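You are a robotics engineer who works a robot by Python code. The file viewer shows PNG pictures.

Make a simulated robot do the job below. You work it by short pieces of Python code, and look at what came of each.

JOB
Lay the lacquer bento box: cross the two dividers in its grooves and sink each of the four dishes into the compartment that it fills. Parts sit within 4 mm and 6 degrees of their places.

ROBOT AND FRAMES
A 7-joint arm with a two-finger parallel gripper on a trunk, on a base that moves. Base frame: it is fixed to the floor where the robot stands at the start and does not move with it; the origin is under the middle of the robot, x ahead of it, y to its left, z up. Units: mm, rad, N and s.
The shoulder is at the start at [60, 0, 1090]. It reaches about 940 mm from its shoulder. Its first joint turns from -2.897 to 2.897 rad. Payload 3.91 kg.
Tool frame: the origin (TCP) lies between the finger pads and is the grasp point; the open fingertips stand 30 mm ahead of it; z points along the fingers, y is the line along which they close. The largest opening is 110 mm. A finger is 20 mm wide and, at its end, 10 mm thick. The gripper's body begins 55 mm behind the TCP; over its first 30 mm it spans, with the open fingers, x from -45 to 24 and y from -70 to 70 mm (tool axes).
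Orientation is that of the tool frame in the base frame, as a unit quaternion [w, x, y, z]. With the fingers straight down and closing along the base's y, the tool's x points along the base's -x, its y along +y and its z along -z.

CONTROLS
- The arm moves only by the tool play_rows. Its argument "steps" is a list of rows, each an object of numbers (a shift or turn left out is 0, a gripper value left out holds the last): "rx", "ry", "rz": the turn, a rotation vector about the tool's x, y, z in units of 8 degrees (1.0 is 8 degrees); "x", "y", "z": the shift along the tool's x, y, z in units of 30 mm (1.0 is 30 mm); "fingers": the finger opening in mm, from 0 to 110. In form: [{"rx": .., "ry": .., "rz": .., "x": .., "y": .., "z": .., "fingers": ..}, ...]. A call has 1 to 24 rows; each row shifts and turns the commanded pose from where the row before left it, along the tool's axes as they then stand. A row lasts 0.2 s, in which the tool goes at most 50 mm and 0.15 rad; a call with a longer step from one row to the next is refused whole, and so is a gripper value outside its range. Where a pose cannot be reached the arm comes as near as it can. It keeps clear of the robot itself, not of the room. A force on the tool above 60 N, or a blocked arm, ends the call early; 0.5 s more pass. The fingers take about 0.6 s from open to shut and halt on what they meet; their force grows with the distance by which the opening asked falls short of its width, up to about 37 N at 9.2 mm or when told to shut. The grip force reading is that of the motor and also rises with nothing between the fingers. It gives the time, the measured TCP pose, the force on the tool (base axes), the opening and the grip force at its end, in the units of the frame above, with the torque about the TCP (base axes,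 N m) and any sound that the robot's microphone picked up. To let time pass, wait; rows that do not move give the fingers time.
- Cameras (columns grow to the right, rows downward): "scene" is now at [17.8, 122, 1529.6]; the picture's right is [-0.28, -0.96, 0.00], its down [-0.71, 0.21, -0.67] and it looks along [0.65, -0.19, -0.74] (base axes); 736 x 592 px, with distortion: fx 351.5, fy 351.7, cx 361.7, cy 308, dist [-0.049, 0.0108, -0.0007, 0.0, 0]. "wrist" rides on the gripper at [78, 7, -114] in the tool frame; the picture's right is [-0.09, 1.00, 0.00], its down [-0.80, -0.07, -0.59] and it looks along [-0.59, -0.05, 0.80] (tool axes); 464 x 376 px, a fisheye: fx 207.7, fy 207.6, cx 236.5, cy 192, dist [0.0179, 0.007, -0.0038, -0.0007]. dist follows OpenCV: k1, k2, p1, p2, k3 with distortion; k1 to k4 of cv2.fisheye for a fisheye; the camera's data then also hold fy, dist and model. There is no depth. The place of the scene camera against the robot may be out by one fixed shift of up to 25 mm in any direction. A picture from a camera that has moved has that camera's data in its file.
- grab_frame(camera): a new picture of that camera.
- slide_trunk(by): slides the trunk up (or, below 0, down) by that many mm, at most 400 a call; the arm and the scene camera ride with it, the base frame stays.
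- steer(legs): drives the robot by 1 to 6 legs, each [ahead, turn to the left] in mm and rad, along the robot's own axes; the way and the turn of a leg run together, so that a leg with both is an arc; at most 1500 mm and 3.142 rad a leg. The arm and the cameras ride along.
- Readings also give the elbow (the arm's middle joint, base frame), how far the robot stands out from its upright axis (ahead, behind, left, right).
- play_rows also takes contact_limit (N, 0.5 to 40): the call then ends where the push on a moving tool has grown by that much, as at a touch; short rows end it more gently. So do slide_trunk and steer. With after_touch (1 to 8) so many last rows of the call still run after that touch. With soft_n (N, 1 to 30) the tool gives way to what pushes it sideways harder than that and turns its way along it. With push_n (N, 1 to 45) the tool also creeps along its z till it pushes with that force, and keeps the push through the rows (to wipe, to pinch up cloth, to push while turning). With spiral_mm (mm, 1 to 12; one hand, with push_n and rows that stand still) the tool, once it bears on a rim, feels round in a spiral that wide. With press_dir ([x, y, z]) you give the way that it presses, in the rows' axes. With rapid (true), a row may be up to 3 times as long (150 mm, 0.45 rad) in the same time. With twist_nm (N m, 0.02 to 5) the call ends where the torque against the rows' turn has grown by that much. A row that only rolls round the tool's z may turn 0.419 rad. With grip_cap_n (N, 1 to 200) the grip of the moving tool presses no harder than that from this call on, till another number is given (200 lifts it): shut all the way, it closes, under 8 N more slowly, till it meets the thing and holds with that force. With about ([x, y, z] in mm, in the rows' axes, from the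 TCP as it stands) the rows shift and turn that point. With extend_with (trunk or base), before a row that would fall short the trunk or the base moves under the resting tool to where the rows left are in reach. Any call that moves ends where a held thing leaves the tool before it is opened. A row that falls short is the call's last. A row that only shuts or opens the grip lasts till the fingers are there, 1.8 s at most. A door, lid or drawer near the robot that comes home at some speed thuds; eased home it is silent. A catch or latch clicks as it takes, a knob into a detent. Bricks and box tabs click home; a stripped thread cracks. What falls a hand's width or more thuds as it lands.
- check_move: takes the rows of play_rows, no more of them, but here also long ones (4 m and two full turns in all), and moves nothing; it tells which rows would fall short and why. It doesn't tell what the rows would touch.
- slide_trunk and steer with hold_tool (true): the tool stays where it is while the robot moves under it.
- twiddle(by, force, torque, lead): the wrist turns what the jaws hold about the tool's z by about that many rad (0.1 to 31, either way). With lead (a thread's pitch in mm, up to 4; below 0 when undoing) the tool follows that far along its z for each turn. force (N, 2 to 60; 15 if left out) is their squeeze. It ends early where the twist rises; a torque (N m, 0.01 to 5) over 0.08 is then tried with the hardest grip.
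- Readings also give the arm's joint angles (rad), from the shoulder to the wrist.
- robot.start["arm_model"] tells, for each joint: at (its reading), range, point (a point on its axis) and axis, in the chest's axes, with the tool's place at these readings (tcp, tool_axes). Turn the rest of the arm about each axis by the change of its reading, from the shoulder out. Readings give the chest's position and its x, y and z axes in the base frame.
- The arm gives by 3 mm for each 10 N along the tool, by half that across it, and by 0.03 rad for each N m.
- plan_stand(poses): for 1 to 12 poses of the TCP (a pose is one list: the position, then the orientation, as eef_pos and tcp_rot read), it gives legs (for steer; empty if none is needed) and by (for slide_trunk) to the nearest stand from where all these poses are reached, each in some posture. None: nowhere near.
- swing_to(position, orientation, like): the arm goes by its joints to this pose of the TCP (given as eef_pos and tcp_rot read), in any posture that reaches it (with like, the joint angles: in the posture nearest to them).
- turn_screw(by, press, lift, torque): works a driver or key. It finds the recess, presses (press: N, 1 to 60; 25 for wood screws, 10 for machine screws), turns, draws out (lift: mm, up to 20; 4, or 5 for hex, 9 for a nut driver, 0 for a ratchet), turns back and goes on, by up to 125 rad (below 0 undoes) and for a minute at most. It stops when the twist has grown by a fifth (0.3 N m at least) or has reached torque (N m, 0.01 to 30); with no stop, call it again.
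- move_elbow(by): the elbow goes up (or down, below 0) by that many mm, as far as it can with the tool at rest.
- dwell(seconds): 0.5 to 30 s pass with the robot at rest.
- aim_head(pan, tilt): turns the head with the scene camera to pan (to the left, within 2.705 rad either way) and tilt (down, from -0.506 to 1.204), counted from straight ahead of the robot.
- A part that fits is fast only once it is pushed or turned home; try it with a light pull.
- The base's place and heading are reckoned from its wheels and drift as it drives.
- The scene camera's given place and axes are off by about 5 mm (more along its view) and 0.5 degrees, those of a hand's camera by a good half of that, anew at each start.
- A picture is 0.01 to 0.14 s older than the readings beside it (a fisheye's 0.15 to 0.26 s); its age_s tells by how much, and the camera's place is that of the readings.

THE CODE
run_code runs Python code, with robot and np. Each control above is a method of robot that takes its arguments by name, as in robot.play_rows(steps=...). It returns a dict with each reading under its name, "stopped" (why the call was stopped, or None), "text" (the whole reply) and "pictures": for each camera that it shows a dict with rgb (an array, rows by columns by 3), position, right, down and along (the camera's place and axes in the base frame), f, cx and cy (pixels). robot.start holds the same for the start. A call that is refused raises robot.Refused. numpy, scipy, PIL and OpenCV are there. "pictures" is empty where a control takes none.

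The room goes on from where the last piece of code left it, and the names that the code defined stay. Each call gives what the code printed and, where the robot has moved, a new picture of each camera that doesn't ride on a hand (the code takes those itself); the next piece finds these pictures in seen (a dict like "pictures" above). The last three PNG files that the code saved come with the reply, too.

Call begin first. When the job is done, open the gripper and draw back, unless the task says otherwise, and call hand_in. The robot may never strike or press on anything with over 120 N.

Request:
begin()

```text
The code runs in /workdir/runs/start0.
clock: 0.0
eef_pos: [275.4, -221.4, 1200.2]
tcp_rot: [0.0, 0.0, 1.0, 0.001]
force: [1.5, -1.1, 0.4]
torque: [-0.03, 0.02, 0.05]
grip_width: 110.1
finger_force: 0.1
joint angles: [-0.576, -0.496, -0.979, 2.058, -0.412, 1.391, -0.265]
elbow: [-55.1, -111.8, 1433.9]
trunk travel left (down, up): [-535.0, 75.0]
robot x, y, heading: [-2.0, -0.0, 0.001]
stands out: [323.0, 250.0, 258.0, 291.0]
chest position: [-0.4, -0.6, 1090.5]
chest axes: [[1.0, 0.0, 0.0], [0.0, 1.0, 0.0], [0.0, 0.0, 1.0]]
head pan, tilt: [-0.288, 0.831]
at 0 s; pictures: scene
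```

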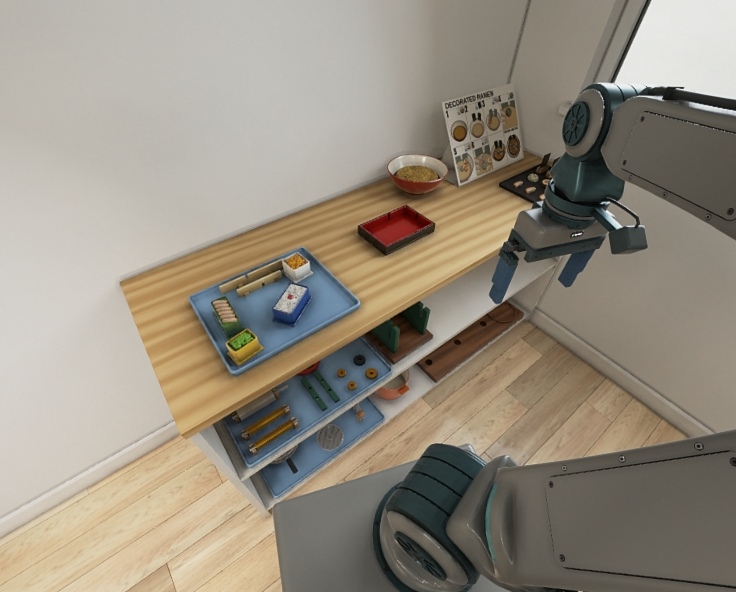

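```python
import numpy as np, cv2, json
from PIL import Image
print(robot.start.keys())
for k,v in robot.start.items():
    if k!='pictures': print(k, v)
p=robot.start['pictures']['scene']
print({k:v for k,v in p.items() if k!='rgb'})
im=Image.fromarray(p['rgb']).crop((170,160,470,390)).resize((1200,920),Image.LANCZOS); im.save('a.png')
r=robot.grab_frame(camera='wrist')
print(r.keys()); print(r['text'])
w=r['pictures']['wrist']; print({k:v for k,v in w.items() if k!='rgb'})
Image.fromarray(w['rgb']).resize((928,752),Image.LANCZOS).save('b.png')
```

```text
dict_keys(['stopped', 'text', 'clock', 'eef_pos', 'tcp_rot', 'force', 'torque', 'grip_width', 'finger_force', 'joint angles', 'elbow', 'trunk travel left (down, up)', 'robot x, y, heading', 'stands out', 'chest position', 'chest axes', 'head pan, tilt', 'pictures', 'arm_model'])
stopped None
text clock: 0.0
eef_pos: [275.4, -221.4, 1200.2]
tcp_rot: [0.0, 0.0, 1.0, 0.001]
force: [1.5, -1.1, 0.4]
torque: [-0.03, 0.02, 0.05]
grip_width: 110.1
finger_force: 0.1
joint angles: [-0.576, -0.496, -0.979, 2.058, -0.412, 1.391, -0.265]
elbow: [-55.1, -111.8, 1433.9]
trunk travel left (down, up): [-535.0, 75.0]
robot x, y, heading: [-2.0, -0.0, 0.001]
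stands out: [323.0, 250.0, 258.0, 291.0]
chest position: [-0.4, -0.6, 1090.5]
chest axes: [[1.0, 0.0, 0.0], [0.0, 1.0, 0.0], [0.0, 0.0, 1.0]]
head pan, tilt: [-0.288, 0.831]
clock 0.0
eef_pos [275.4, -221.4, 1200.2]
tcp_rot [0.0, 0.0, 1.0, 0.001]
force [1.5, -1.1, 0.4]
torque [-0.03, 0.02, 0.05]
grip_width 110.1
finger_force 0.1
joint angles [-0.576, -0.496, -0.979, 2.058, -0.412, 1.391, -0.265]
elbow [-55.1, -111.8, 1433.9]
trunk travel left (down, up) [-535.0, 75.0]
robot x, y, heading [-2.0, -0.0, 0.001]
stands out [323.0, 250.0, 258.0, 291.0]
chest position [-0.4, -0.6, 1090.5]
chest axes [[1.0, 0.0, 0.0], [0.0, 1.0, 0.0], [0.0, 0.0, 1.0]]
head pan, tilt [-0.288, 0.831]
arm_model {'at': [-0.57596, -0.4948, -0.98, 2.05774, -0.41242, 1.3919, -0.26599], 'range': [[-2.86234, 2.86234], [-1.46608, 2.05949], [-2.56563, 2.56563], [0.03491, 2.56563], [-2.86234, 2.86234], [-2.00713, 2.00713], [-3.00197, 3.00197]], 'point': [[60.0, 0.0, -159.9], [60.0, 0.0, 0.1], [14.6, -29.5, 100.4], [-58.7, -114.5, 344.5], [49.6, -159.7, 358.6], [275.6, -221.3, 316.2], [275.6, -221.3, 246.2]], 'axis': [[0.0, 0.0, -1.0], [-0.5446, 0.8387, 0.0], [-0.3983, -0.2586, 0.88], [0.3096, 0.8652, 0.3944], [0.9494, -0.2586, -0.178], [0.2628, 0.9648, -0.0001], [-0.0001, 0.0, -1.0]], 'slides': [False, False, False, False, False, False, False], 'tcp': [275.6, -221.3, 111.2], 'tool_axes': [[-1.0, -0.0001, 0.0001], [-0.0001, 1.0, 0.0], [-0.0001, 0.0, -1.0]]}
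{'position': array([  17.8,  122. , 1529.6]), 'right': array([-0.2839, -0.9588,  0.    ]), 'down': array([-0.7083,  0.2098, -0.674 ]), 'along': array([ 0.6462, -0.1913, -0.7388]), 'f': 351.5, 'cx': 361.7, 'cy': 308.0, 'fy': 351.7, 'dist': array([-0.049 ,  0.0108, -0.0007,  0.    ,  0.    ]), 'model': 'radial', 'age_s': 0.031}
dict_keys(['stopped', 'text', 'taken', 'pictures'])
taken
{'position': array([ 196.9, -216. , 1314.7]), 'right': array([ 0.0886,  0.996 , -0.0017]), 'down': array([ 0.8008, -0.0701,  0.5948]), 'along': array([ 0.5923, -0.054 , -0.8038]), 'f': 207.7, 'cx': 236.5, 'cy': 192.0, 'fy': 207.6, 'dist': array([ 0.0179,  0.007 , -0.0038, -0.0007]), 'model': 'fisheye', 'age_s': 0.231}
at 0 s; pictures: a.png, b.png
```

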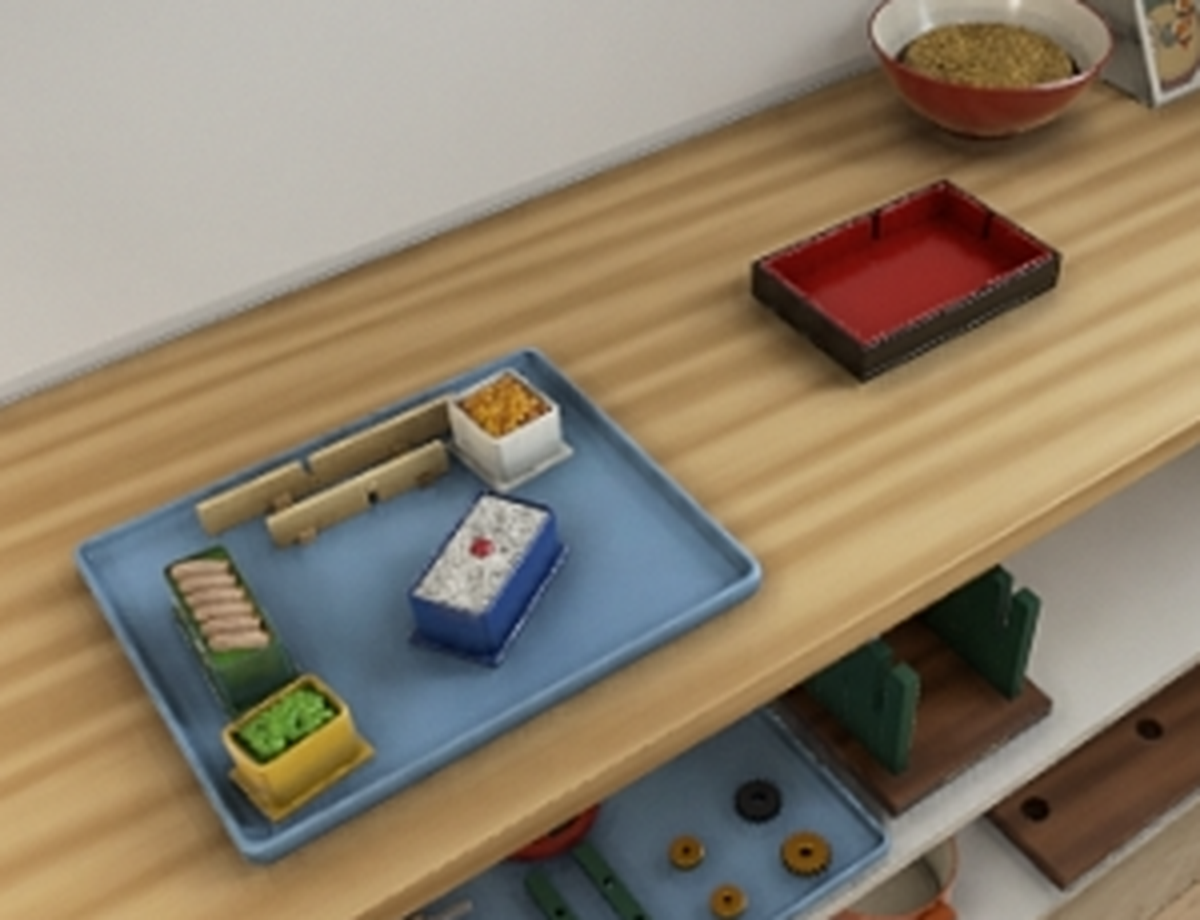

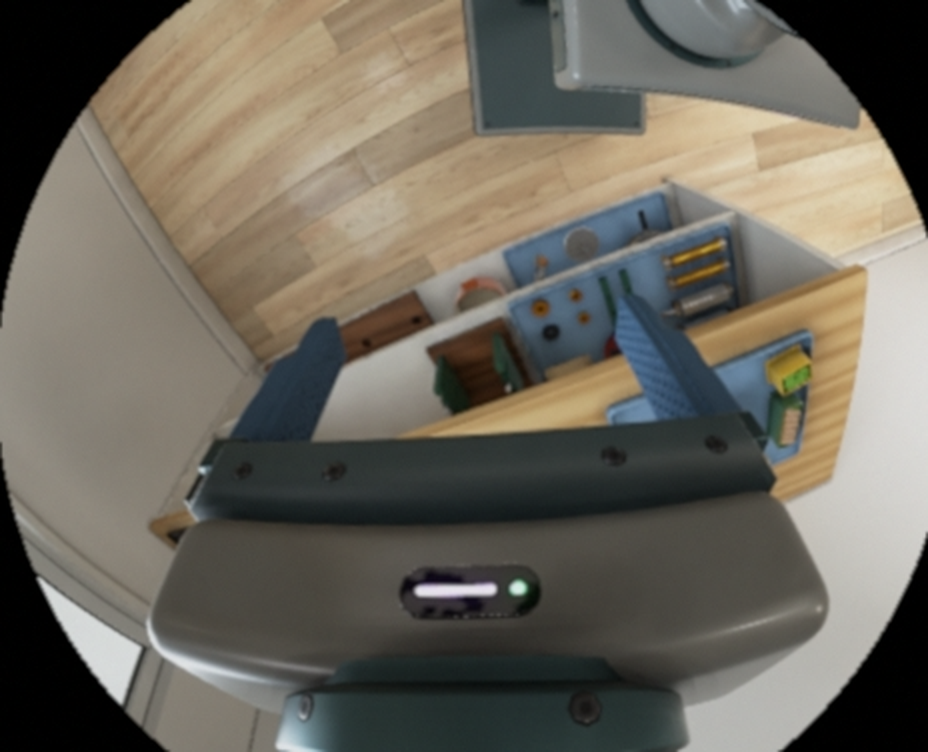

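```python
from scipy.spatial.transform import Rotation as Rot
def Kof(p): return np.array([[p['f'],0,p['cx']],[0,p['fy'],p['cy']],[0,0,1.]])
def Rof(p):
    R=np.array([p['right'],p['down'],p['along']],float).T
    U,_,V=np.linalg.svd(R); return U@V
def ray(p,uv):
    uv=np.array(uv,float).reshape(-1,1,2)
    if p['model']=='fisheye': n=cv2.fisheye.undistortPoints(uv,Kof(p),np.array(p['dist'],float))
    else: n=cv2.undistortPoints(uv,Kof(p),np.array(p['dist'],float))
    n=n.reshape(-1,2); d=np.c_[n,np.ones(len(n))]@Rof(p).T
    return d/np.linalg.norm(d,axis=1,keepdims=True)
def proj(p,X):
    X=np.array(X,float).reshape(-1,3); c=(X-p['position'])@Rof(p)
    if p['model']=='fisheye':
        r=np.hypot(c[:,0],c[:,1]); th=np.arctan2(r,c[:,2]); k=p['dist']
        td=th*(1+k[0]*th**2+k[1]*th**4+k[2]*th**6+k[3]*th**8)
        s=td/np.maximum(r,1e-9)
        return np.c_[p['f']*c[:,0]*s+p['cx'],p['fy']*c[:,1]*s+p['cy']]
    u,_=cv2.projectPoints(c,np.zeros(3),np.zeros(3),Kof(p),np.array(p['dist'],float)); return u.reshape(-1,2)
def onz(p,uv,z):
    d=ray(p,uv); t=(z-p['position'][2])/d[:,2]; return p['position']+d*t[:,None]
def tri(obs):
    A=np.zeros((3,3));b=np.zeros(3)
    for p,uv in obs:
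        d=ray(p,uv)[0]; M=np.eye(3)-np.outer(d,d); A+=M;b+=M@p['position']
    X=np.linalg.solve(A,b)
    return X,[np.round(proj(p,X)[0]-np.array(uv),1) for p,uv in obs]
np.set_printoptions(precision=2,suppress=True,linewidth=150)
s0=robot.start['pictures']['scene']; w0=w
print(tri([(s0,(181,433)),(w0,(432,133.5))]))
print(tri([(s0,(120,282)),(w0,(416,239))]))
print(tri([(s0,(233,374)),(w0,(405,166))]))
print(tri([(s0,(360,303)),(w0,(304,205))]))
```

```text
(array([375.71, 383.88, 854.18]), [array([1.9, 5.1]), array([0.7, 3.3])])
(array([879.74, 571.04, 865.88]), [array([0.2, 1.2]), array([0. , 0.7])])
(array([476.57, 273.7 , 873.98]), [array([0.9, 2.9]), array([0.3, 2.1])])
(array([607.09, -50.16, 862.55]), [array([0.8, 3.5]), array([0.3, 3.1])])
at 0 s; pictures: none, as the robot has not moved
```

```python
for n,uv,z in [('tabFL',(181,433),860),('tabBL',(120,282),860),('tabF2',(470,268),860),('tabB2',(380,182),860),('boxFL',(386,255),860),('boxFR',(434,231),860),('boxBL',(358,234),860),('white',(296,261),905),('blue',(291,297),905),('green',(224,310),905),('yellow',(242,340),905),('longL',(220,287),890),('longR',(282,260),890),('bowl',(417,172),900),('trayFL',(233,374),870),('trayFR',(360,303),870),('trayBR',(303,248),870),('trayBL',(190,297),870)]:
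    print(n,onz(s0,uv,z)[0])
```

```text
tabFL [384.42 385.6  860.  ]
tabBL [892.76 576.31 860.  ]
tabF2 [ 664.58 -396.27  860.  ]
tabB2 [1214.74 -306.14  860.  ]
boxFL [ 788.65 -182.1   860.  ]
boxFR [ 860.41 -371.66  860.  ]
boxBL [ 913.87 -130.97  860.  ]
white [782.82  83.69 905.  ]
blue [649.35 117.95 905.  ]
green [652.05 280.37 905.  ]
yellow [547.29 244.05 905.  ]
longL [754.39 292.08 890.  ]
longR [816.94 120.09 890.  ]
bowl [1177.59 -440.04  900.  ]
trayFL [487.49 276.12 870.  ]
trayFR [612.72 -49.58 870.  ]
trayBR [879.86  51.47 870.  ]
trayBL [761.29 375.53 870.  ]
at 0 s; pictures: none, as the robot has not moved
```

```python
print(tri([(s0,(274,503)),(w0,(430,62.5))]))
print(onz(w0,[(238,66),(322,66)],250),onz(w0,[(238,66),(322,66)],350))
r=robot.aim_head(pan=-1.3,tilt=0.9)
print(r['text'])
```

```text
(array([173.18, 206.87, 945.27]), [array([3.8, 6.6]), array([1.6, 4.8])])
[[ 233.91 -213.91  250.  ]
 [ 238.58  207.17  250.  ]] [[ 230.43 -214.1   350.  ]
 [ 234.67  167.43  350.  ]]
clock: 1.7
eef_pos: [275.4, -221.4, 1200.2]
tcp_rot: [0.0, 0.0, 1.0, 0.001]
force: [-0.5, -0.3, -0.2]
torque: [0.03, 0.0, 0.01]
grip_width: 110.1
finger_force: 0.0
joint angles: [-0.576, -0.496, -0.979, 2.058, -0.412, 1.393, -0.265]
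elbow: [-55.1, -111.8, 1433.9]
trunk travel left (down, up): [-535.0, 75.0]
robot x, y, heading: [-2.0, -0.0, 0.001]
stands out: [323.0, 250.0, 258.0, 291.0]
chest position: [-0.4, -0.6, 1090.5]
chest axes: [[1.0, 0.0, 0.0], [0.0, 1.0, 0.0], [0.0, 0.0, 1.0]]
head pan, tilt: [-1.3, 0.901]
at 2 s; pictures: scene
```

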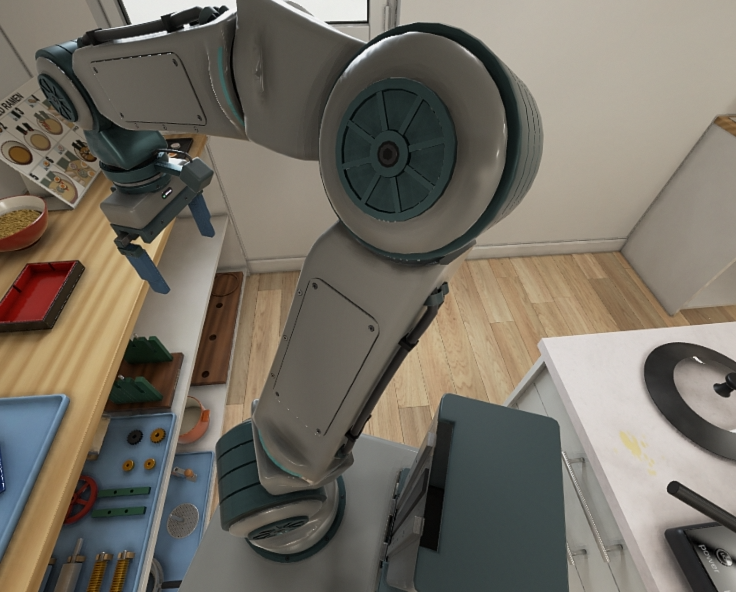

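```python
s1=seen['scene']
N=np.array([0.941,0.337,0]);L=np.array([-0.337,0.941,0])
for z in (800,860,900):
    P=onz(s1,[(541,340),(645,590),(736,322)],z); print(z,P,P@N,P@L)
P=onz(s1,[(205,135),(60,592)],860); print(P,P@N,P@L)
r=robot.aim_head(pan=2.6,tilt=1.1)
s2=robot.grab_frame(camera='scene')['pictures']['scene']; Image.fromarray(s2['rgb']).save('a.png')
r=robot.aim_head(pan=-2.6,tilt=1.1)
```

```text
800 [[-354.11 -512.8   800.  ]
 [-509.18  -43.06  800.  ]
 [-870.25 -710.28  800.  ]] [ -506.03  -493.65 -1058.27] [-363.21  131.07 -375.1 ]
860 [[-329.01 -465.25  860.  ]
 [-471.21  -34.5   860.  ]
 [-802.31 -646.34  860.  ]] [-466.39 -455.03 -972.79] [-326.93  126.33 -337.82]
900 [[-312.28 -433.55  900.  ]
 [-445.89  -28.79  900.  ]
 [-757.02 -603.71  900.  ]] [-439.96 -429.29 -915.81] [-302.74  123.17 -312.98]
[[  942.52 -1141.67   860.  ]
 [  382.2    204.49   860.  ]] [502.17 428.57] [-1391.94    63.63]
at 10 s; pictures: scene, a.png
```

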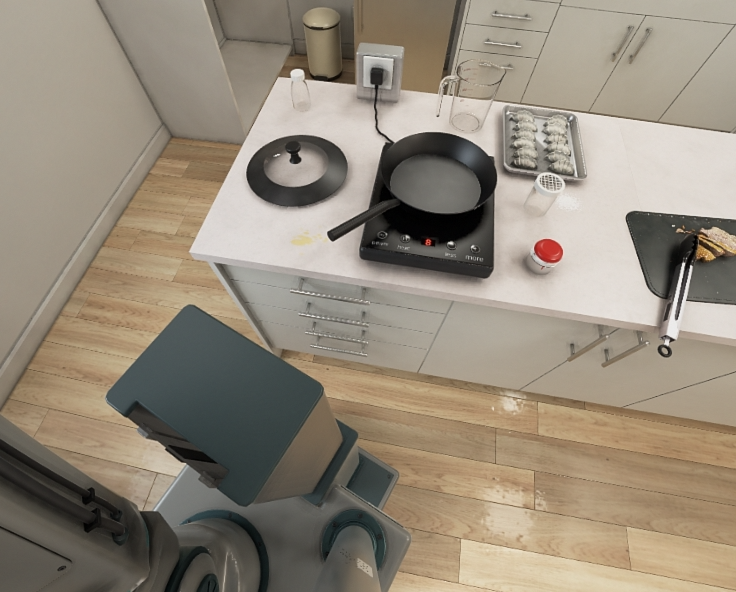

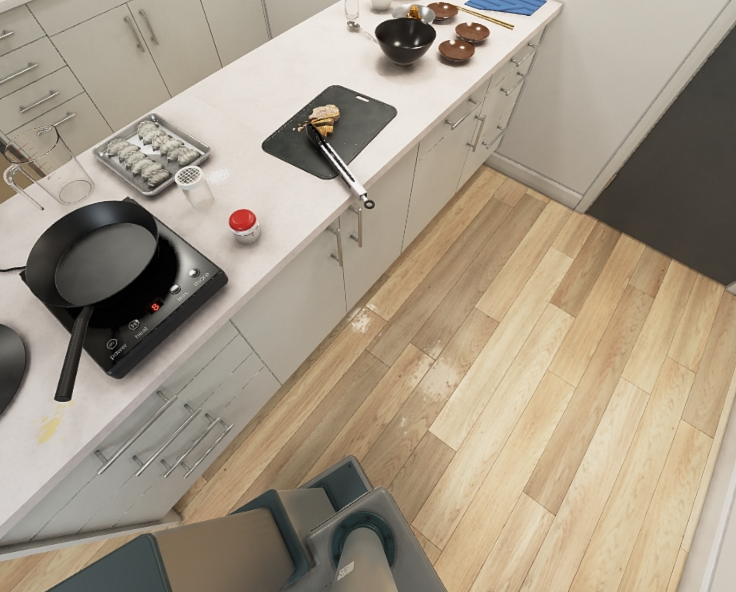

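```python
P=onz(s1,[(205,135),(122,345),(25,580)],860); print(P,P@N,P@L)
r=robot.aim_head(pan=-0.2,tilt=0.9)
r=robot.steer(legs=[[0,-1.227],[270,0],[0,1.571]])
print(r['text'])
```

```text
[[  942.52 -1141.67   860.  ]
 [  583.3   -198.15   860.  ]
 [  445.95   208.29   860.  ]] [502.17 482.11 489.83] [-1391.94  -383.03    45.72]
clock: 21.0
eef_pos: [430.0, -358.3, 1201.2]
tcp_rot: [0.0, -0.181, 0.983, 0.001]
force: [-0.3, -1.0, 0.3]
torque: [0.0, 0.02, 0.0]
grip_width: 110.1
finger_force: 0.0
joint angles: [-0.574, -0.494, -0.979, 2.056, -0.412, 1.393, -0.267]
elbow: [78.1, -375.2, 1431.7]
trunk travel left (down, up): [-535.0, 75.0]
robot x, y, heading: [93.9, -248.9, 0.36]
stands out: [323.0, 259.0, 258.0, 291.0]
chest position: [94.6, -248.7, 1089.7]
chest axes: [[0.9344, 0.3563, 0.0], [-0.3563, 0.9344, 0.0], [0.0, 0.0, 1.0]]
head pan, tilt: [-0.202, 0.901]
at 21 s; pictures: scene
```

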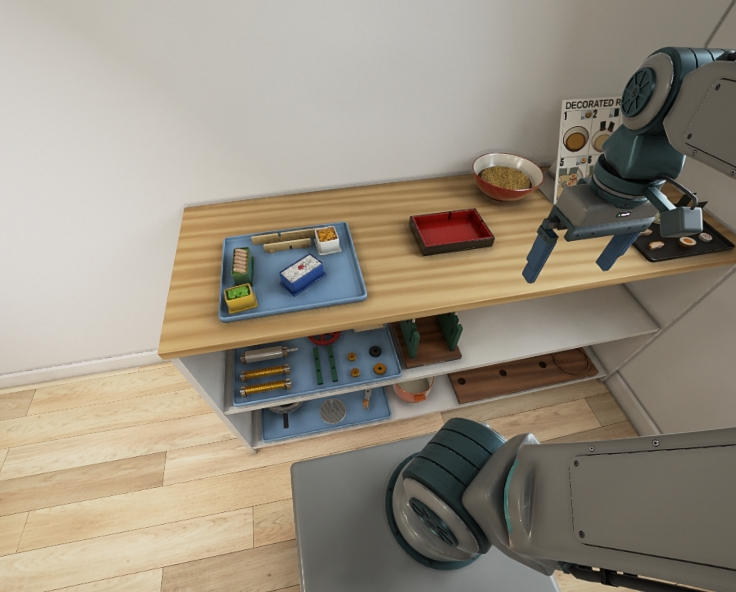

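```python
s3=seen['scene']
P=onz(s3,[(158,354),(450,308),(730,255)],860); print(P,P@N,P@L)
print(tri([(s0,(181,433)),(s3,(158,354))]))
print(tri([(s0,(120,282)),(s3,(184,207))]))
print(tri([(s0,(386,255)),(s3,(423,255))]))
r=robot.steer(legs=[[165,0]])
print(r['text'])
```

```text
[[  378.36   387.2    860.  ]
 [  613.12  -247.24   860.  ]
 [  939.06 -1050.01   860.  ]] [486.53 493.62 529.8 ] [  236.85  -439.27 -1304.52]
(array([376.1 , 380.7 , 870.22]), [array([0.4, 1.2]), array([ 0.1, -1.1])])
(array([861.64, 560.12, 883.99]), [array([-0., -0.]), array([0., 0.])])
(array([ 761.09, -171.08,  884.48]), [array([-0. , -0.1]), array([-0. ,  0.2])])
clock: 22.7
eef_pos: [583.8, -298.7, 1201.3]
tcp_rot: [0.0, -0.181, 0.983, 0.001]
force: [0.3, -0.1, -0.4]
torque: [0.03, -0.03, 0.02]
grip_width: 110.1
finger_force: 0.0
joint angles: [-0.574, -0.494, -0.979, 2.056, -0.412, 1.393, -0.267]
elbow: [229.8, -320.5, 1434.7]
trunk travel left (down, up): [-535.0, 75.0]
robot x, y, heading: [242.9, -188.3, 0.363]
stands out: [324.0, 253.0, 258.0, 291.0]
chest position: [247.7, -190.1, 1090.9]
chest axes: [[0.9345, 0.3559, -0.0004], [-0.3559, 0.9345, 0.0], [0.0004, 0.0001, 1.0]]
head pan, tilt: [-0.202, 0.901]
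at 23 s; pictures: scene
```

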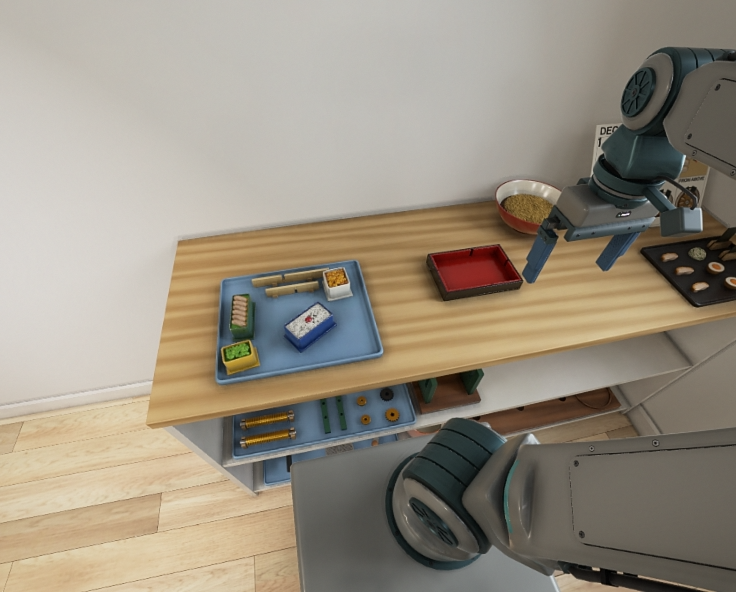

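```python
import pickle,time
H0=0.363; O0=np.array([245.,-189.,0])
RW=Rot.from_rotvec([0,0,H0]).as_matrix()   # local->base
def toL(X): return (np.array(X,float)-O0)@RW
def toB(X): return np.array(X,float)@RW.T+O0
def picL(p):
    q=dict(p); q['position']=toL(p['position'])
    for k in('right','down','along'): q[k]=np.array(p[k])@RW
    return q
def q2R(q): return Rot.from_quat([q[1],q[2],q[3],q[0]]).as_matrix()
def R2q(R): q=Rot.from_matrix(R).as_quat(); return [float(q[3]),float(q[0]),float(q[1]),float(q[2])]
S={}
def upd(r):
    S['r']=r; S['p']=toL(r['eef_pos']); S['R']=RW.T@q2R(r['tcp_rot']); S['F']=np.array(r['force'])@RW; S['T']=np.array(r['torque'])@RW; return r
upd(r)
RD=np.diag([-1.,1,-1])
def Rdown(yaw=0,tilt=0,roll=0):
    # yaw about vertical (deg), tilt about tool y (deg), roll about tool x
    return Rot.from_rotvec([0,0,np.radians(yaw)]).as_matrix()@RD@Rot.from_rotvec([0,np.radians(tilt),0]).as_matrix()@Rot.from_rotvec([np.radians(roll),0,0]).as_matrix()
def mkrows(p0,R0,p1,R1,step=40,astep=0.12,fingers=None,n=None):
    rv=Rot.from_matrix(R0.T@R1).as_rotvec(); d=np.array(p1,float)-p0
    if n is None: n=max(1,int(np.ceil(np.linalg.norm(d)/step)),int(np.ceil(np.linalg.norm(rv)/astep)))
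    rows=[];R=R0.copy()
    for i in range(n):
        t=R.T@d/n/30; a=rv/n/np.radians(8)
        row=dict(x=float(t[0]),y=float(t[1]),z=float(t[2]),rx=float(a[0]),ry=float(a[1]),rz=float(a[2]))
        if fingers is not None: row['fingers']=float(fingers)
        rows.append(row); R=R@Rot.from_rotvec(rv/n).as_matrix()
    return rows
def ori():
    R=S['R']; yaw=np.degrees(np.arctan2(-R[0,1],R[1,1])); e=Rot.from_matrix(Rdown(yaw).T@R).as_rotvec()
    return np.array([yaw,np.degrees(e[1]),np.degrees(e[0])])
def st(tag=''):
    r=S['r']; print(tag,'p',S['p'],'ypr',ori(),'F',S['F'],'T',S['T'],'w',r['grip_width'],'gf',r['finger_force'],'stop',r['stopped'],'t',r['clock'])
def extra():
    known=('clock','eef_pos','tcp_rot','force','torque','grip_width','finger_force','joint angles','elbow','trunk travel','robot x','stands out','chest','head pan')
    for l in S['r']['text'].split('\n'):
        if not l.startswith(known): print('   >>',l)
def goto(p,R=None,step=40,astep=0.12,fingers=None,quiet=False,**kw):
    if R is None: R=S['R']
    rows=mkrows(S['p'],S['R'],p,R,step,astep,fingers)
    while rows:
        r=upd(robot.play_rows(steps=rows[:24],**kw)); rows=rows[24:]
        if r['stopped']: break
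    if not quiet or r['stopped']: st('goto'); extra()
    return r
def check(p,R):
    return robot.check_move(steps=mkrows(S['p'],S['R'],p,R,step=100,astep=0.3))['text']
PICS={}
def snap(name=None,cam='wrist',wait=True):
    if wait: upd(robot.dwell(seconds=0.5))
    p=picL(robot.grab_frame(camera=cam)['pictures'][cam]); p['tp']=S['p'].copy(); p['tR']=S['R'].copy(); p['w']=S['r']['grip_width']
    if name: PICS[name]=p
    return p
def show(p,fn='a.png',box=None,k=2.5,rot=False):
    im=Image.fromarray(p['rgb'])
    if box: im=im.crop(box)
    im=im.resize((int(im.width*k),int(im.height*k)),Image.BICUBIC)
    if rot: im=im.rotate(180)
    im.save(fn)
s4=picL(seen['scene'])
for n,uv,z in [('boxFL',(445,301),870),('boxFR',(521,288),870),('boxBLtop',(428,254),905),('boxBRtop',(499,244),905),('white',(336,278),915),('blue',(309,319),915),('green',(240,311),915),('yellow',(238,351),915),('longL',(251,279),900),('longR',(324,269),900),('bowl',(530,200),920),('edge',(147,425),870)]:
    print(n,onz(s4,uv,z)[0])
st()
print(check([560,-270,1080],Rdown(0)))
```

```text
boxFL [ 503.68 -175.51  870.  ]
boxFR [ 505.22 -378.15  870.  ]
boxBLtop [ 634.33 -170.34  905.  ]
boxBRtop [ 634.14 -367.85  905.  ]
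white [589.   74.3 915. ]
blue [481.36 150.22 915.  ]
green [533.7  297.28 915.  ]
yellow [429.73 300.41 915.  ]
longL [641.78 276.05 900.  ]
longR [639.32  97.33 900.  ]
bowl [ 781.62 -533.54  920.  ]
edge [326.27 484.45 870.  ]
 p [ 277.77 -222.85 1201.3 ] ypr [ 0.07 -0.02 -0.11] F [ 0.24 -0.2  -0.4 ] T [ 0.02 -0.04  0.02] w 110.1 gf 0.0 stop None t 22.7
every row is in reach
at 23 s; pictures: scene
```

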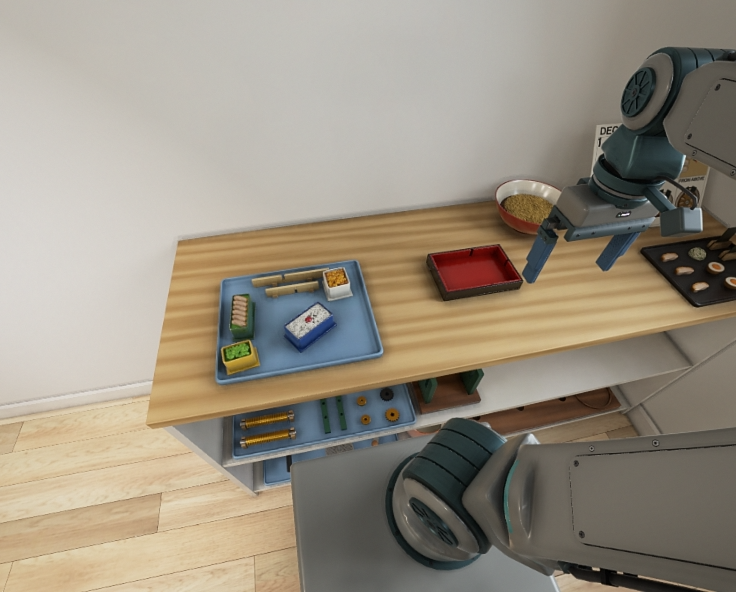

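```python
goto([590,-273,1060],Rdown(0))
p=snap('b0'); st(); print(S['r']['text']); show(p,rot=True)
```

```text
goto p [ 589.4  -273.19 1059.8 ] ypr [0.07 0.   0.  ] F [ 0.14 -0.48  0.9 ] T [-0.   -0.01  0.  ] w 110.1 gf 0.1 stop None t 25.2
   >> joints allow a turn about the tool's z of: [3.142, -3.142]
 p [ 588.46 -273.15 1060.2 ] ypr [ 0.07 -0.02 -0.11] F [ 0.79  0.66 -0.3 ] T [ 0.   -0.02 -0.02] w 110.1 gf 0.1 stop None t 25.7
clock: 25.7
eef_pos: [892.1, -235.4, 1060.2]
tcp_rot: [0.0, -0.181, 0.983, 0.001]
force: [0.5, 0.9, -0.3]
mean force: [0.42, 0.12, -0.01]
torque: [0.01, -0.02, -0.02]
grip_width: 110.1
finger_force: 0.1
joint angles: [-2.107, -0.864, -2.122, 1.342, -0.73, 1.328, -0.012]
elbow: [557.3, -329.2, 1321.6]
trunk travel left (down, up): [-535.0, 75.0]
robot x, y, heading: [242.9, -188.3, 0.361]
stands out: [633.0, 253.0, 258.0, 342.0]
chest position: [247.5, -190.3, 1091.1]
chest axes: [[0.9345, 0.3559, -0.0001], [-0.3559, 0.9345, 0.0001], [0.0001, -0.0001, 1.0]]
head pan, tilt: [-0.202, 0.901]
at 26 s; pictures: scene, a.png
```

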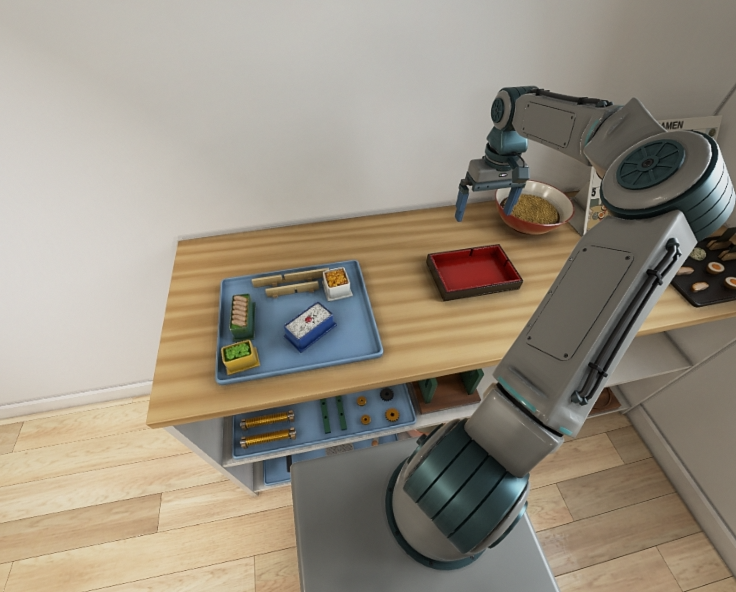

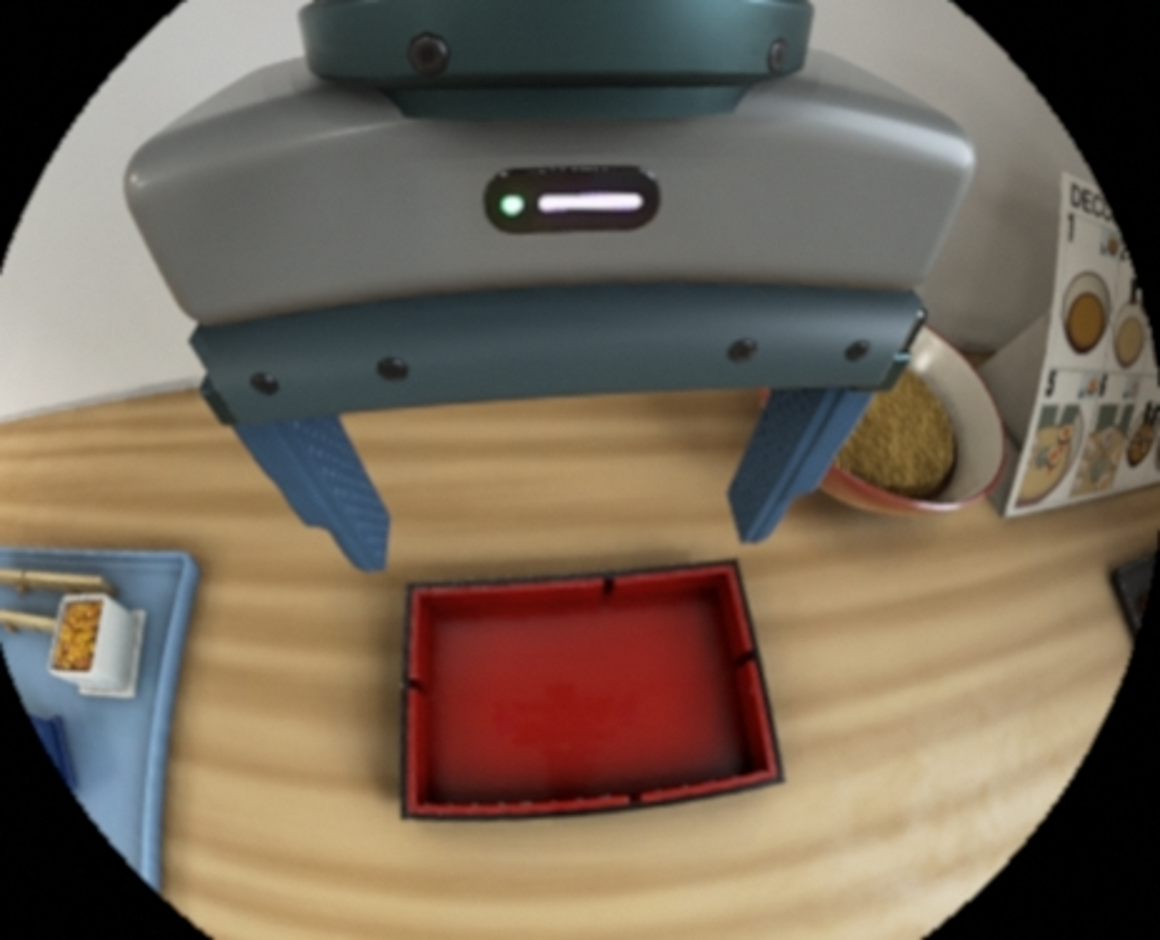

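```python
def ortho(p,z,xr,yr,res=0.25):
    # image: up = +x, left = +y
    xs=np.arange(xr[1],xr[0],-res); ys=np.arange(yr[1],yr[0],-res)
    X,Y=np.meshgrid(xs,ys,indexing='ij'); P=np.c_[X.ravel(),Y.ravel(),np.full(X.size,z)]
    uv=proj(p,P).astype(np.float32)
    return cv2.remap(p['rgb'],uv[:,0].reshape(X.shape),uv[:,1].reshape(X.shape),cv2.INTER_CUBIC)
def grid(im,xr,yr,res=0.25,d=20):
    im=im.copy()
    for x in np.arange(np.ceil(xr[0]/d)*d,xr[1],d):
        v=int(round((xr[1]-x)/res)); cv2.line(im,(0,v),(10,v),(255,255,255),1); cv2.putText(im,str(int(x)),(12,v+4),0,0.4,(255,255,255),1)
    for y in np.arange(np.ceil(yr[0]/d)*d,yr[1],d):
        u=int(round((yr[1]-y)/res)); cv2.line(im,(u,0),(u,10),(255,255,255),1); cv2.putText(im,str(int(y)),(u-14,22),0,0.4,(255,255,255),1)
    return im
def montage(ims,fn,cols=2):
    h=max(i.shape[0] for i in ims);w_=max(i.shape[1] for i in ims);rows=(len(ims)+cols-1)//cols
    M=np.zeros((h*rows,w_*cols,3),np.uint8)
    for k,i in enumerate(ims): M[(k//cols)*h:(k//cols)*h+i.shape[0],(k%cols)*w_:(k%cols)*w_+i.shape[1]]=i
    Image.fromarray(M).save(fn)
goto([600,-273,990],Rdown(0)); snap('b1')
goto([575,-220,990],Rdown(40)); snap('b2')
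goto([565,-240,990],Rdown(90)); snap('b3')
goto([585,-310,990],Rdown(-40)); snap('b4')
goto([565,-300,990],Rdown(-90)); snap('b5')
print(S['r']['joint angles'])
montage([cv2.resize(PICS[k]['rgb'][::-1,::-1],None,fx=1.5,fy=1.5,interpolation=cv2.INTER_CUBIC) for k in('b1','b2','b3','b4','b5')],'a.png')
```

```text
goto p [ 600.42 -273.2   990.7 ] ypr [0.07 0.   0.  ] F [ 0.33  0.3  -0.1 ] T [-0.02  0.02 -0.03] w 110.1 gf 0.0 stop None t 26.6
   >> joints allow a turn about the tool's z of: [3.142, -3.142]
goto p [ 576.6  -217.62  987.5 ] ypr [39.87  0.33  0.34] F [-0.4  -0.49 -0.2 ] T [-0.05 -0.01  0.01] w 110.1 gf 0.0 stop None t 28.7
   >> joints allow a turn about the tool's z of: [3.665, -2.618]
goto p [ 566.11 -242.41  991.  ] ypr [90.3  -0.25 -0.04] F [-0.29 -0.21  0.4 ] T [ 0.02 -0.01 -0.02] w 110.1 gf 0.1 stop None t 31.2
   >> joints allow a turn about the tool's z of: [4.712, -1.745]
goto p [ 584.54 -309.1   991.2 ] ypr [-40.5   -0.17  -0.38] F [ 0.5  -0.08  0.1 ] T [-0.02  0.03 -0.04] w 110.1 gf 0.0 stop None t 35.8
   >> joints allow a turn about the tool's z of: [2.443, -3.84]
goto p [ 563.49 -301.43  989.2 ] ypr [-89.77   0.03   0.16] F [ 0.07  0.19 -0.5 ] T [ 0.03 -0.    0.  ] w 110.1 gf 0.1 stop None t 38.3
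   >> joints allow a turn about the tool's z of: [1.571, -4.712]
[-2.053, -0.902, -2.206, 1.459, -0.759, 1.169, 1.534]
at 39 s; pictures: scene, a.png
```

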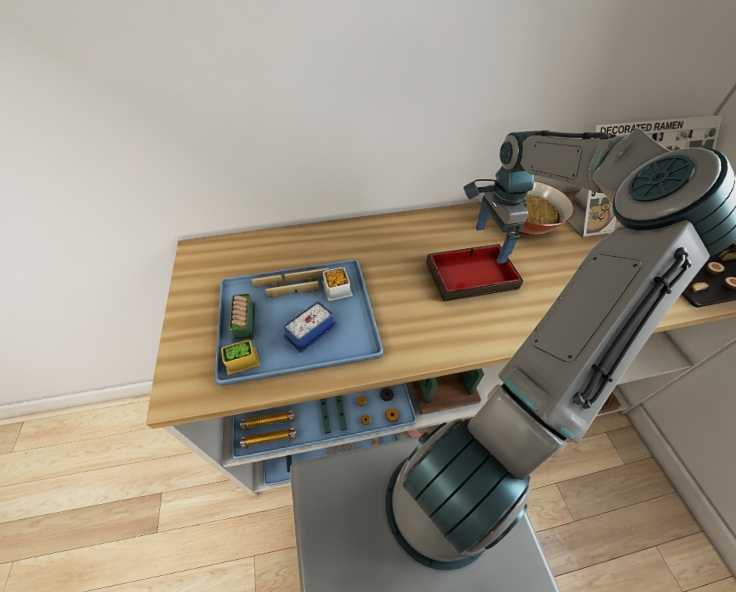

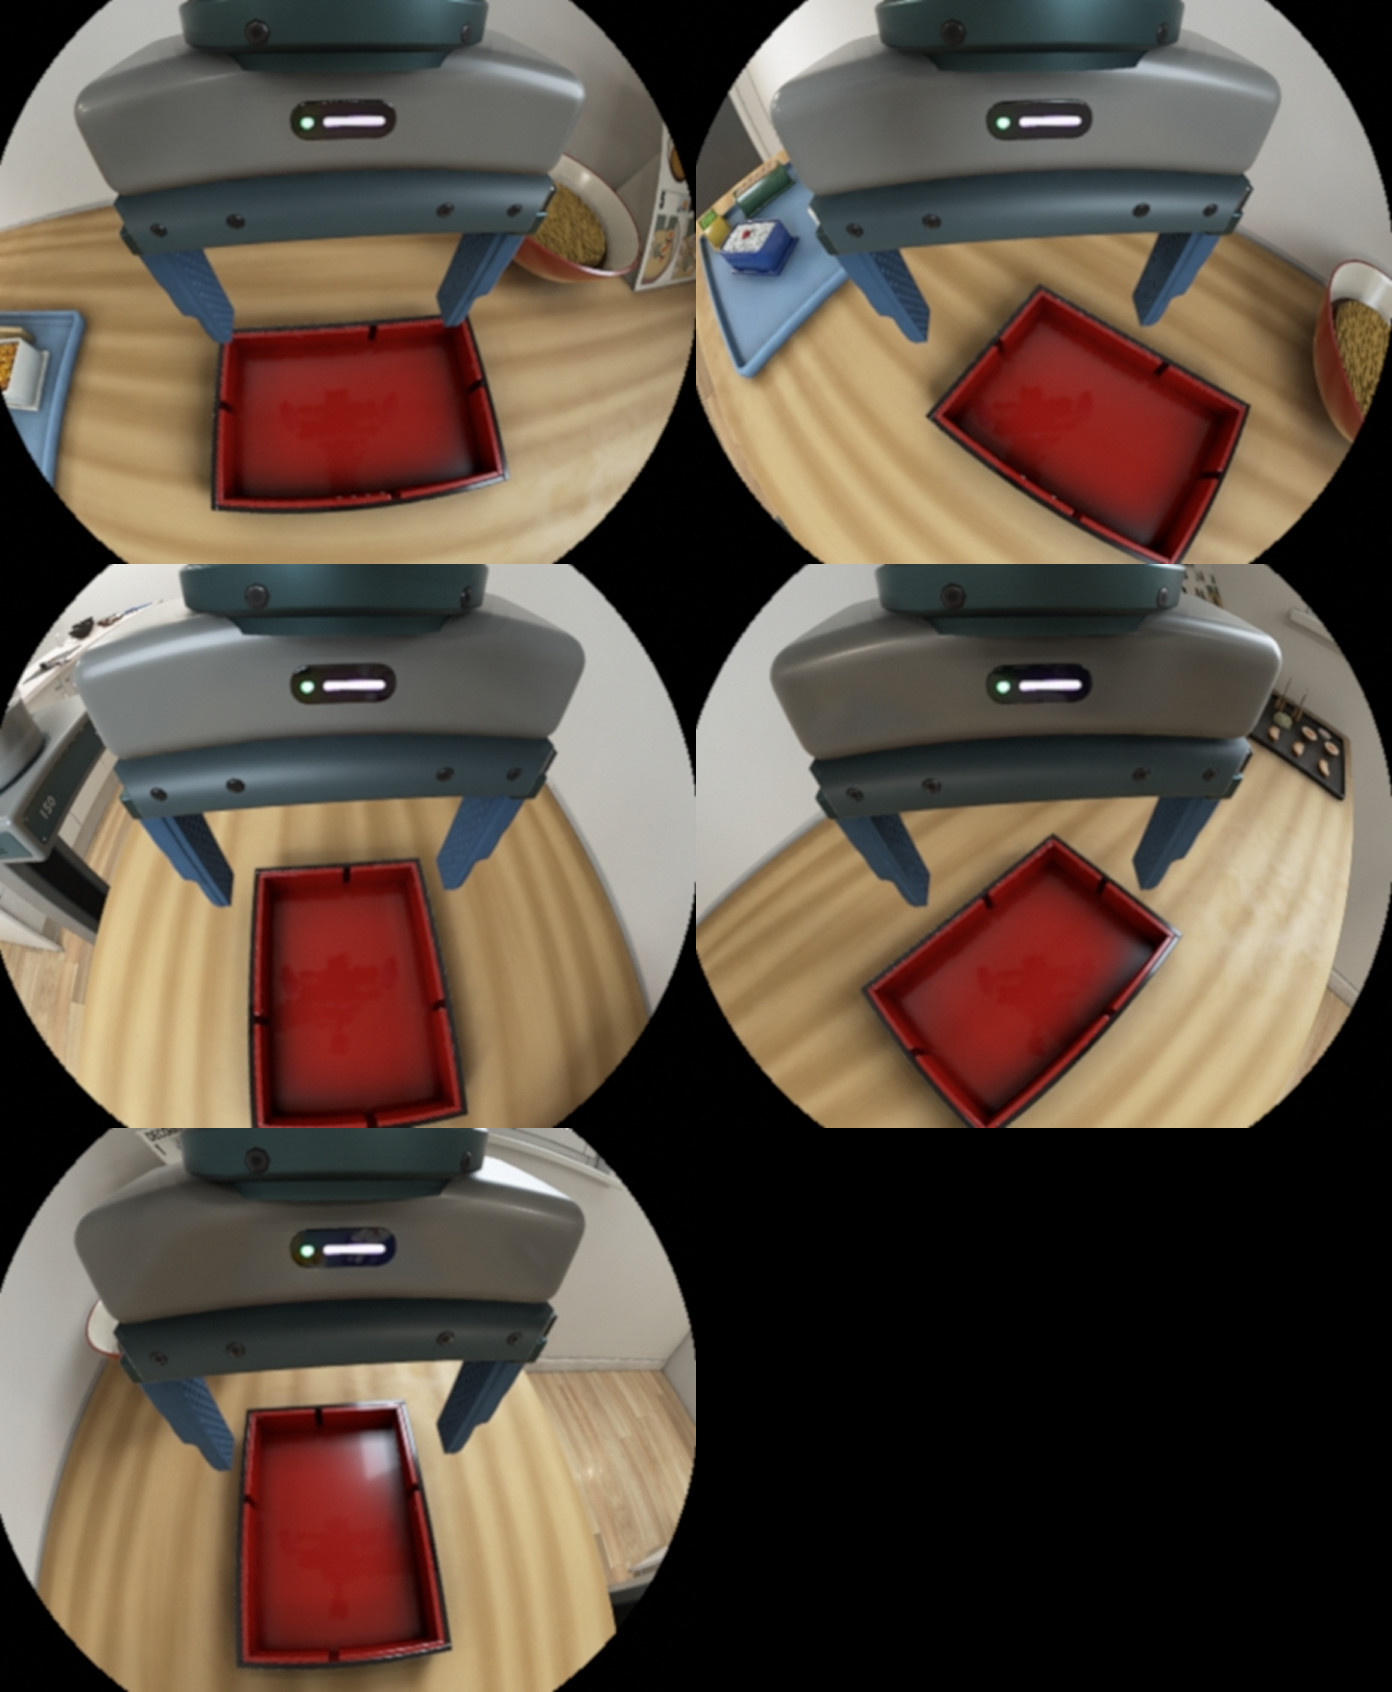

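```python
for k in ['b0','b1','b2','b3','b4','b5']:
    p=PICS[k]; print(k,p['tp'],p['tR'].T@(p['position']-p['tp']), Rot.from_matrix(p['tR'].T@Rof(p)).as_rotvec()*57.3, p['age_s'])
xr=(480,660);yr=(-390,-150)
montage([grid(ortho(PICS[k],900,xr,yr,0.4),xr,yr,0.4) for k in ['b0','b1','b2','b3','b4','b5']],'a.png')
```

```text
b0 [ 588.46 -273.15 1060.2 ] [  78.04    7.08 -113.91] [-27.47 -30.16  91.51] 0.218
b1 [ 600.44 -273.42  990.9 ] [  78.16    7.88 -113.01] [-27.44 -30.21  91.51] 0.231
b2 [ 576.32 -217.51  987.5 ] [  79.95    6.95 -113.82] [-27.6  -30.    91.67] 0.225
b3 [ 565.87 -242.21  990.5 ] [  78.58    8.4  -113.14] [-27.61 -30.29  91.52] 0.219
b4 [ 584.38 -308.93  991.  ] [  78.23    6.44 -112.39] [-27.54 -30.25  91.34] 0.224
b5 [ 563.73 -301.63  989.4 ] [  78.99    6.99 -114.98] [-27.69 -30.26  91.53] 0.217
at 39 s; pictures: a.png
```

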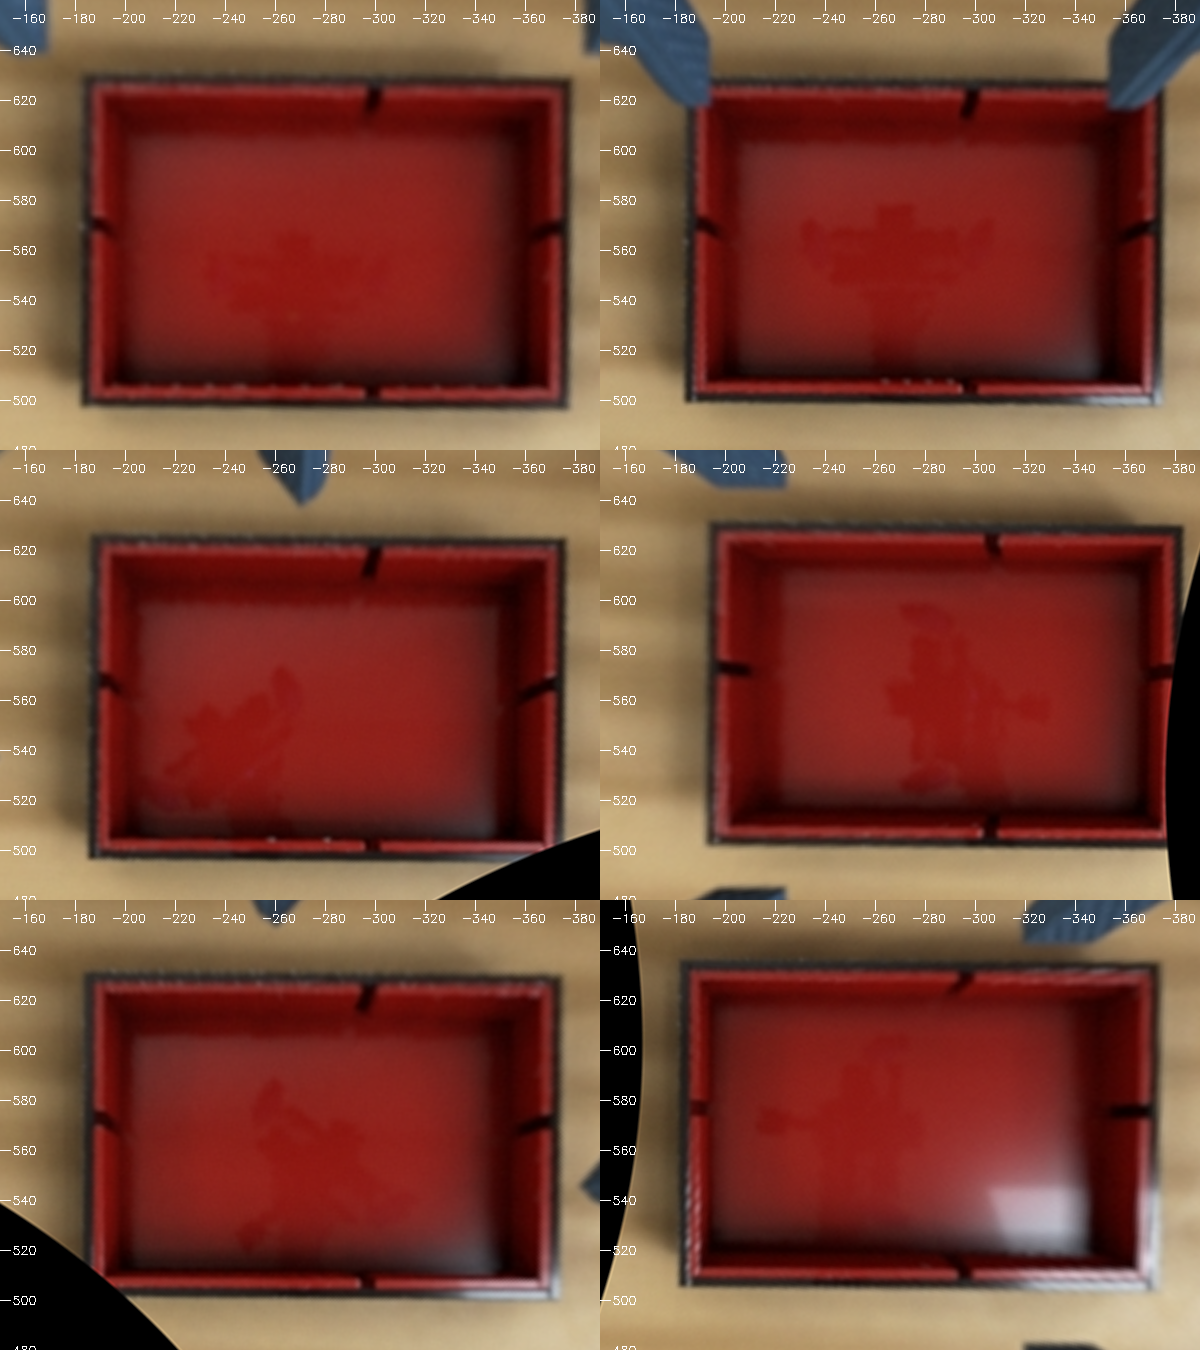

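```python
from scipy.optimize import least_squares
BK=['b0','b1','b2','b3','b4','b5']
man={'b0':dict(BL=(82,76),BR=(571,79),FR=(570,408),FL=(81,405),gB=(375,89),gR=(556,228),gF=(372,393),gL=(97,224)),
'b1':dict(FL=(685,401),FR=(1162,404),gB=(971,93),gR=(1150,228),gF=(970,388),gL=(702,222)),
'b2':dict(BL=(91,535),BR=(567,538),FL=(89,858),gB=(375,551),gR=(551,685),gF=(372,846),gL=(105,680)),
'b3':dict(BL=(710,521),BR=(1184,526),FL=(706,844),gB=(992,538),gR=(1168,671),gF=(990,834),gL=(722,666)),
'b4':dict(BL=(85,972),BR=(562,976),FR=(560,1300),gB=(368,989),gR=(546,1122),gF=(367,1284),gL=(99,1117)),
'b5':dict(BL=(681,961),BR=(1161,963),FR=(1158,1288),FL=(679,1286),gB=(967,976),gR=(1144,1111),gF=(965,1273),gL=(698,1108))}
OB=[]
for k,d in man.items():
    for n,(u,v) in d.items():
        OB.append((k,n,proj(PICS[k],[660-0.4*(v%450),-150-0.4*(u%600),900])[0]))
# nominal mount
TC0=np.array([78.,7.,-114.]); 
RC0=Rot.from_matrix([PICS[k]['tR'].T@Rof(PICS[k]) for k in BK]).mean().as_matrix()
TC0=np.mean([PICS[k]['tR'].T@(PICS[k]['position']-PICS[k]['tp']) for k in BK],axis=0); TC0=(TC0+np.array([78,7,-114]))/2
def toolpose(p):
    # fuse the tool reading and the camera reading
    R2=Rof(p)@RC0.T; R=Rot.from_matrix([p['tR'],R2]).mean().as_matrix()
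    return (p['tp']+p['position']-R2@TC0)/2,R
def cam(p,he,d=np.zeros(6)):
    t,R=toolpose(p); R=Rot.from_rotvec(d[3:]).as_matrix()@R; t=t+d[:3]
    Rc=R@Rot.from_rotvec(he[3:6]).as_matrix()@RC0; q=dict(p); q['position']=t+R@(TC0+he[:3]); q['right'],q['down'],q['along']=Rc.T
    q['tp']=t;q['tR']=R
    return q
names=['BL','BR','FR','FL','gB','gR','gF','gL']
def res(x):
    he=x[:6]; P=x[6:30].reshape(8,3); D=x[30:].reshape(-1,6); C={k:cam(PICS[k],he,D[i]) for i,k in enumerate(BK)}
    r=[(proj(C[k],P[names.index(n)])[0]-uv)/0.4 for k,n,uv in OB]
    return np.r_[np.ravel(r),he[:3]/3,he[3:]/0.006,(D[:,:3]/0.5).ravel(),(D[:,3:]/0.002).ravel()]
P0=np.array([tri([(PICS[k],uv) for k,n,uv in OB if n==m])[0] for m in names]); print(P0)
x0=np.r_[np.zeros(6),P0.ravel(),np.zeros(36)]
o=least_squares(res,x0,x_scale='jac'); print(o.cost,o.x[:3],np.degrees(o.x[3:6])); print(o.x[6:30].reshape(8,3)); D=o.x[30:].reshape(-1,6); print(np.c_[D[:,:3],np.degrees(D[:,3:])])
print(np.std(o.fun[:2*len(OB)])*0.4); cov=np.linalg.inv(o.jac.T@o.jac); print(np.sqrt(np.diag(cov))[:12])
HE=o.x[:6].copy()
```

```text
[[ 643.29 -175.36  871.52]
 [ 639.92 -390.16  875.85]
 [ 496.57 -387.49  877.93]
 [ 496.16 -175.1   873.7 ]
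 [ 635.17 -303.98  874.3 ]
 [ 574.62 -383.41  874.96]
 [ 502.15 -302.99  875.32]
 [ 576.55 -183.04  875.55]]
14.73783052778387 [-0.57 -1.45  0.01] [ 0.11 -0.09 -0.04]
[[ 641.08 -178.69  878.73]
 [ 638.73 -388.29  881.23]
 [ 496.98 -388.1   879.98]
 [ 498.28 -178.27  880.  ]
 [ 633.73 -304.04  880.07]
 [ 574.82 -382.06  879.94]
 [ 503.7  -303.23  880.35]
 [ 576.24 -186.31  882.26]]
[[ 0.27 -0.13  0.01 -0.02 -0.05 -0.04]
 [-0.08 -0.05 -0.13 -0.01  0.01  0.01]
 [ 0.14 -0.14  0.14 -0.01  0.01 -0.01]
 [-0.46  0.24  0.27  0.01  0.03  0.06]
 [-0.26 -0.42 -0.36 -0.06  0.01  0.07]
 [ 0.38  0.51  0.07  0.05 -0.04 -0.08]]
0.20085163791302155
[0.86 0.8  3.   0.   0.   0.01 1.21 1.18 4.01 1.27 1.48 4.01]
at 39 s; pictures: none, as the robot has not moved
```

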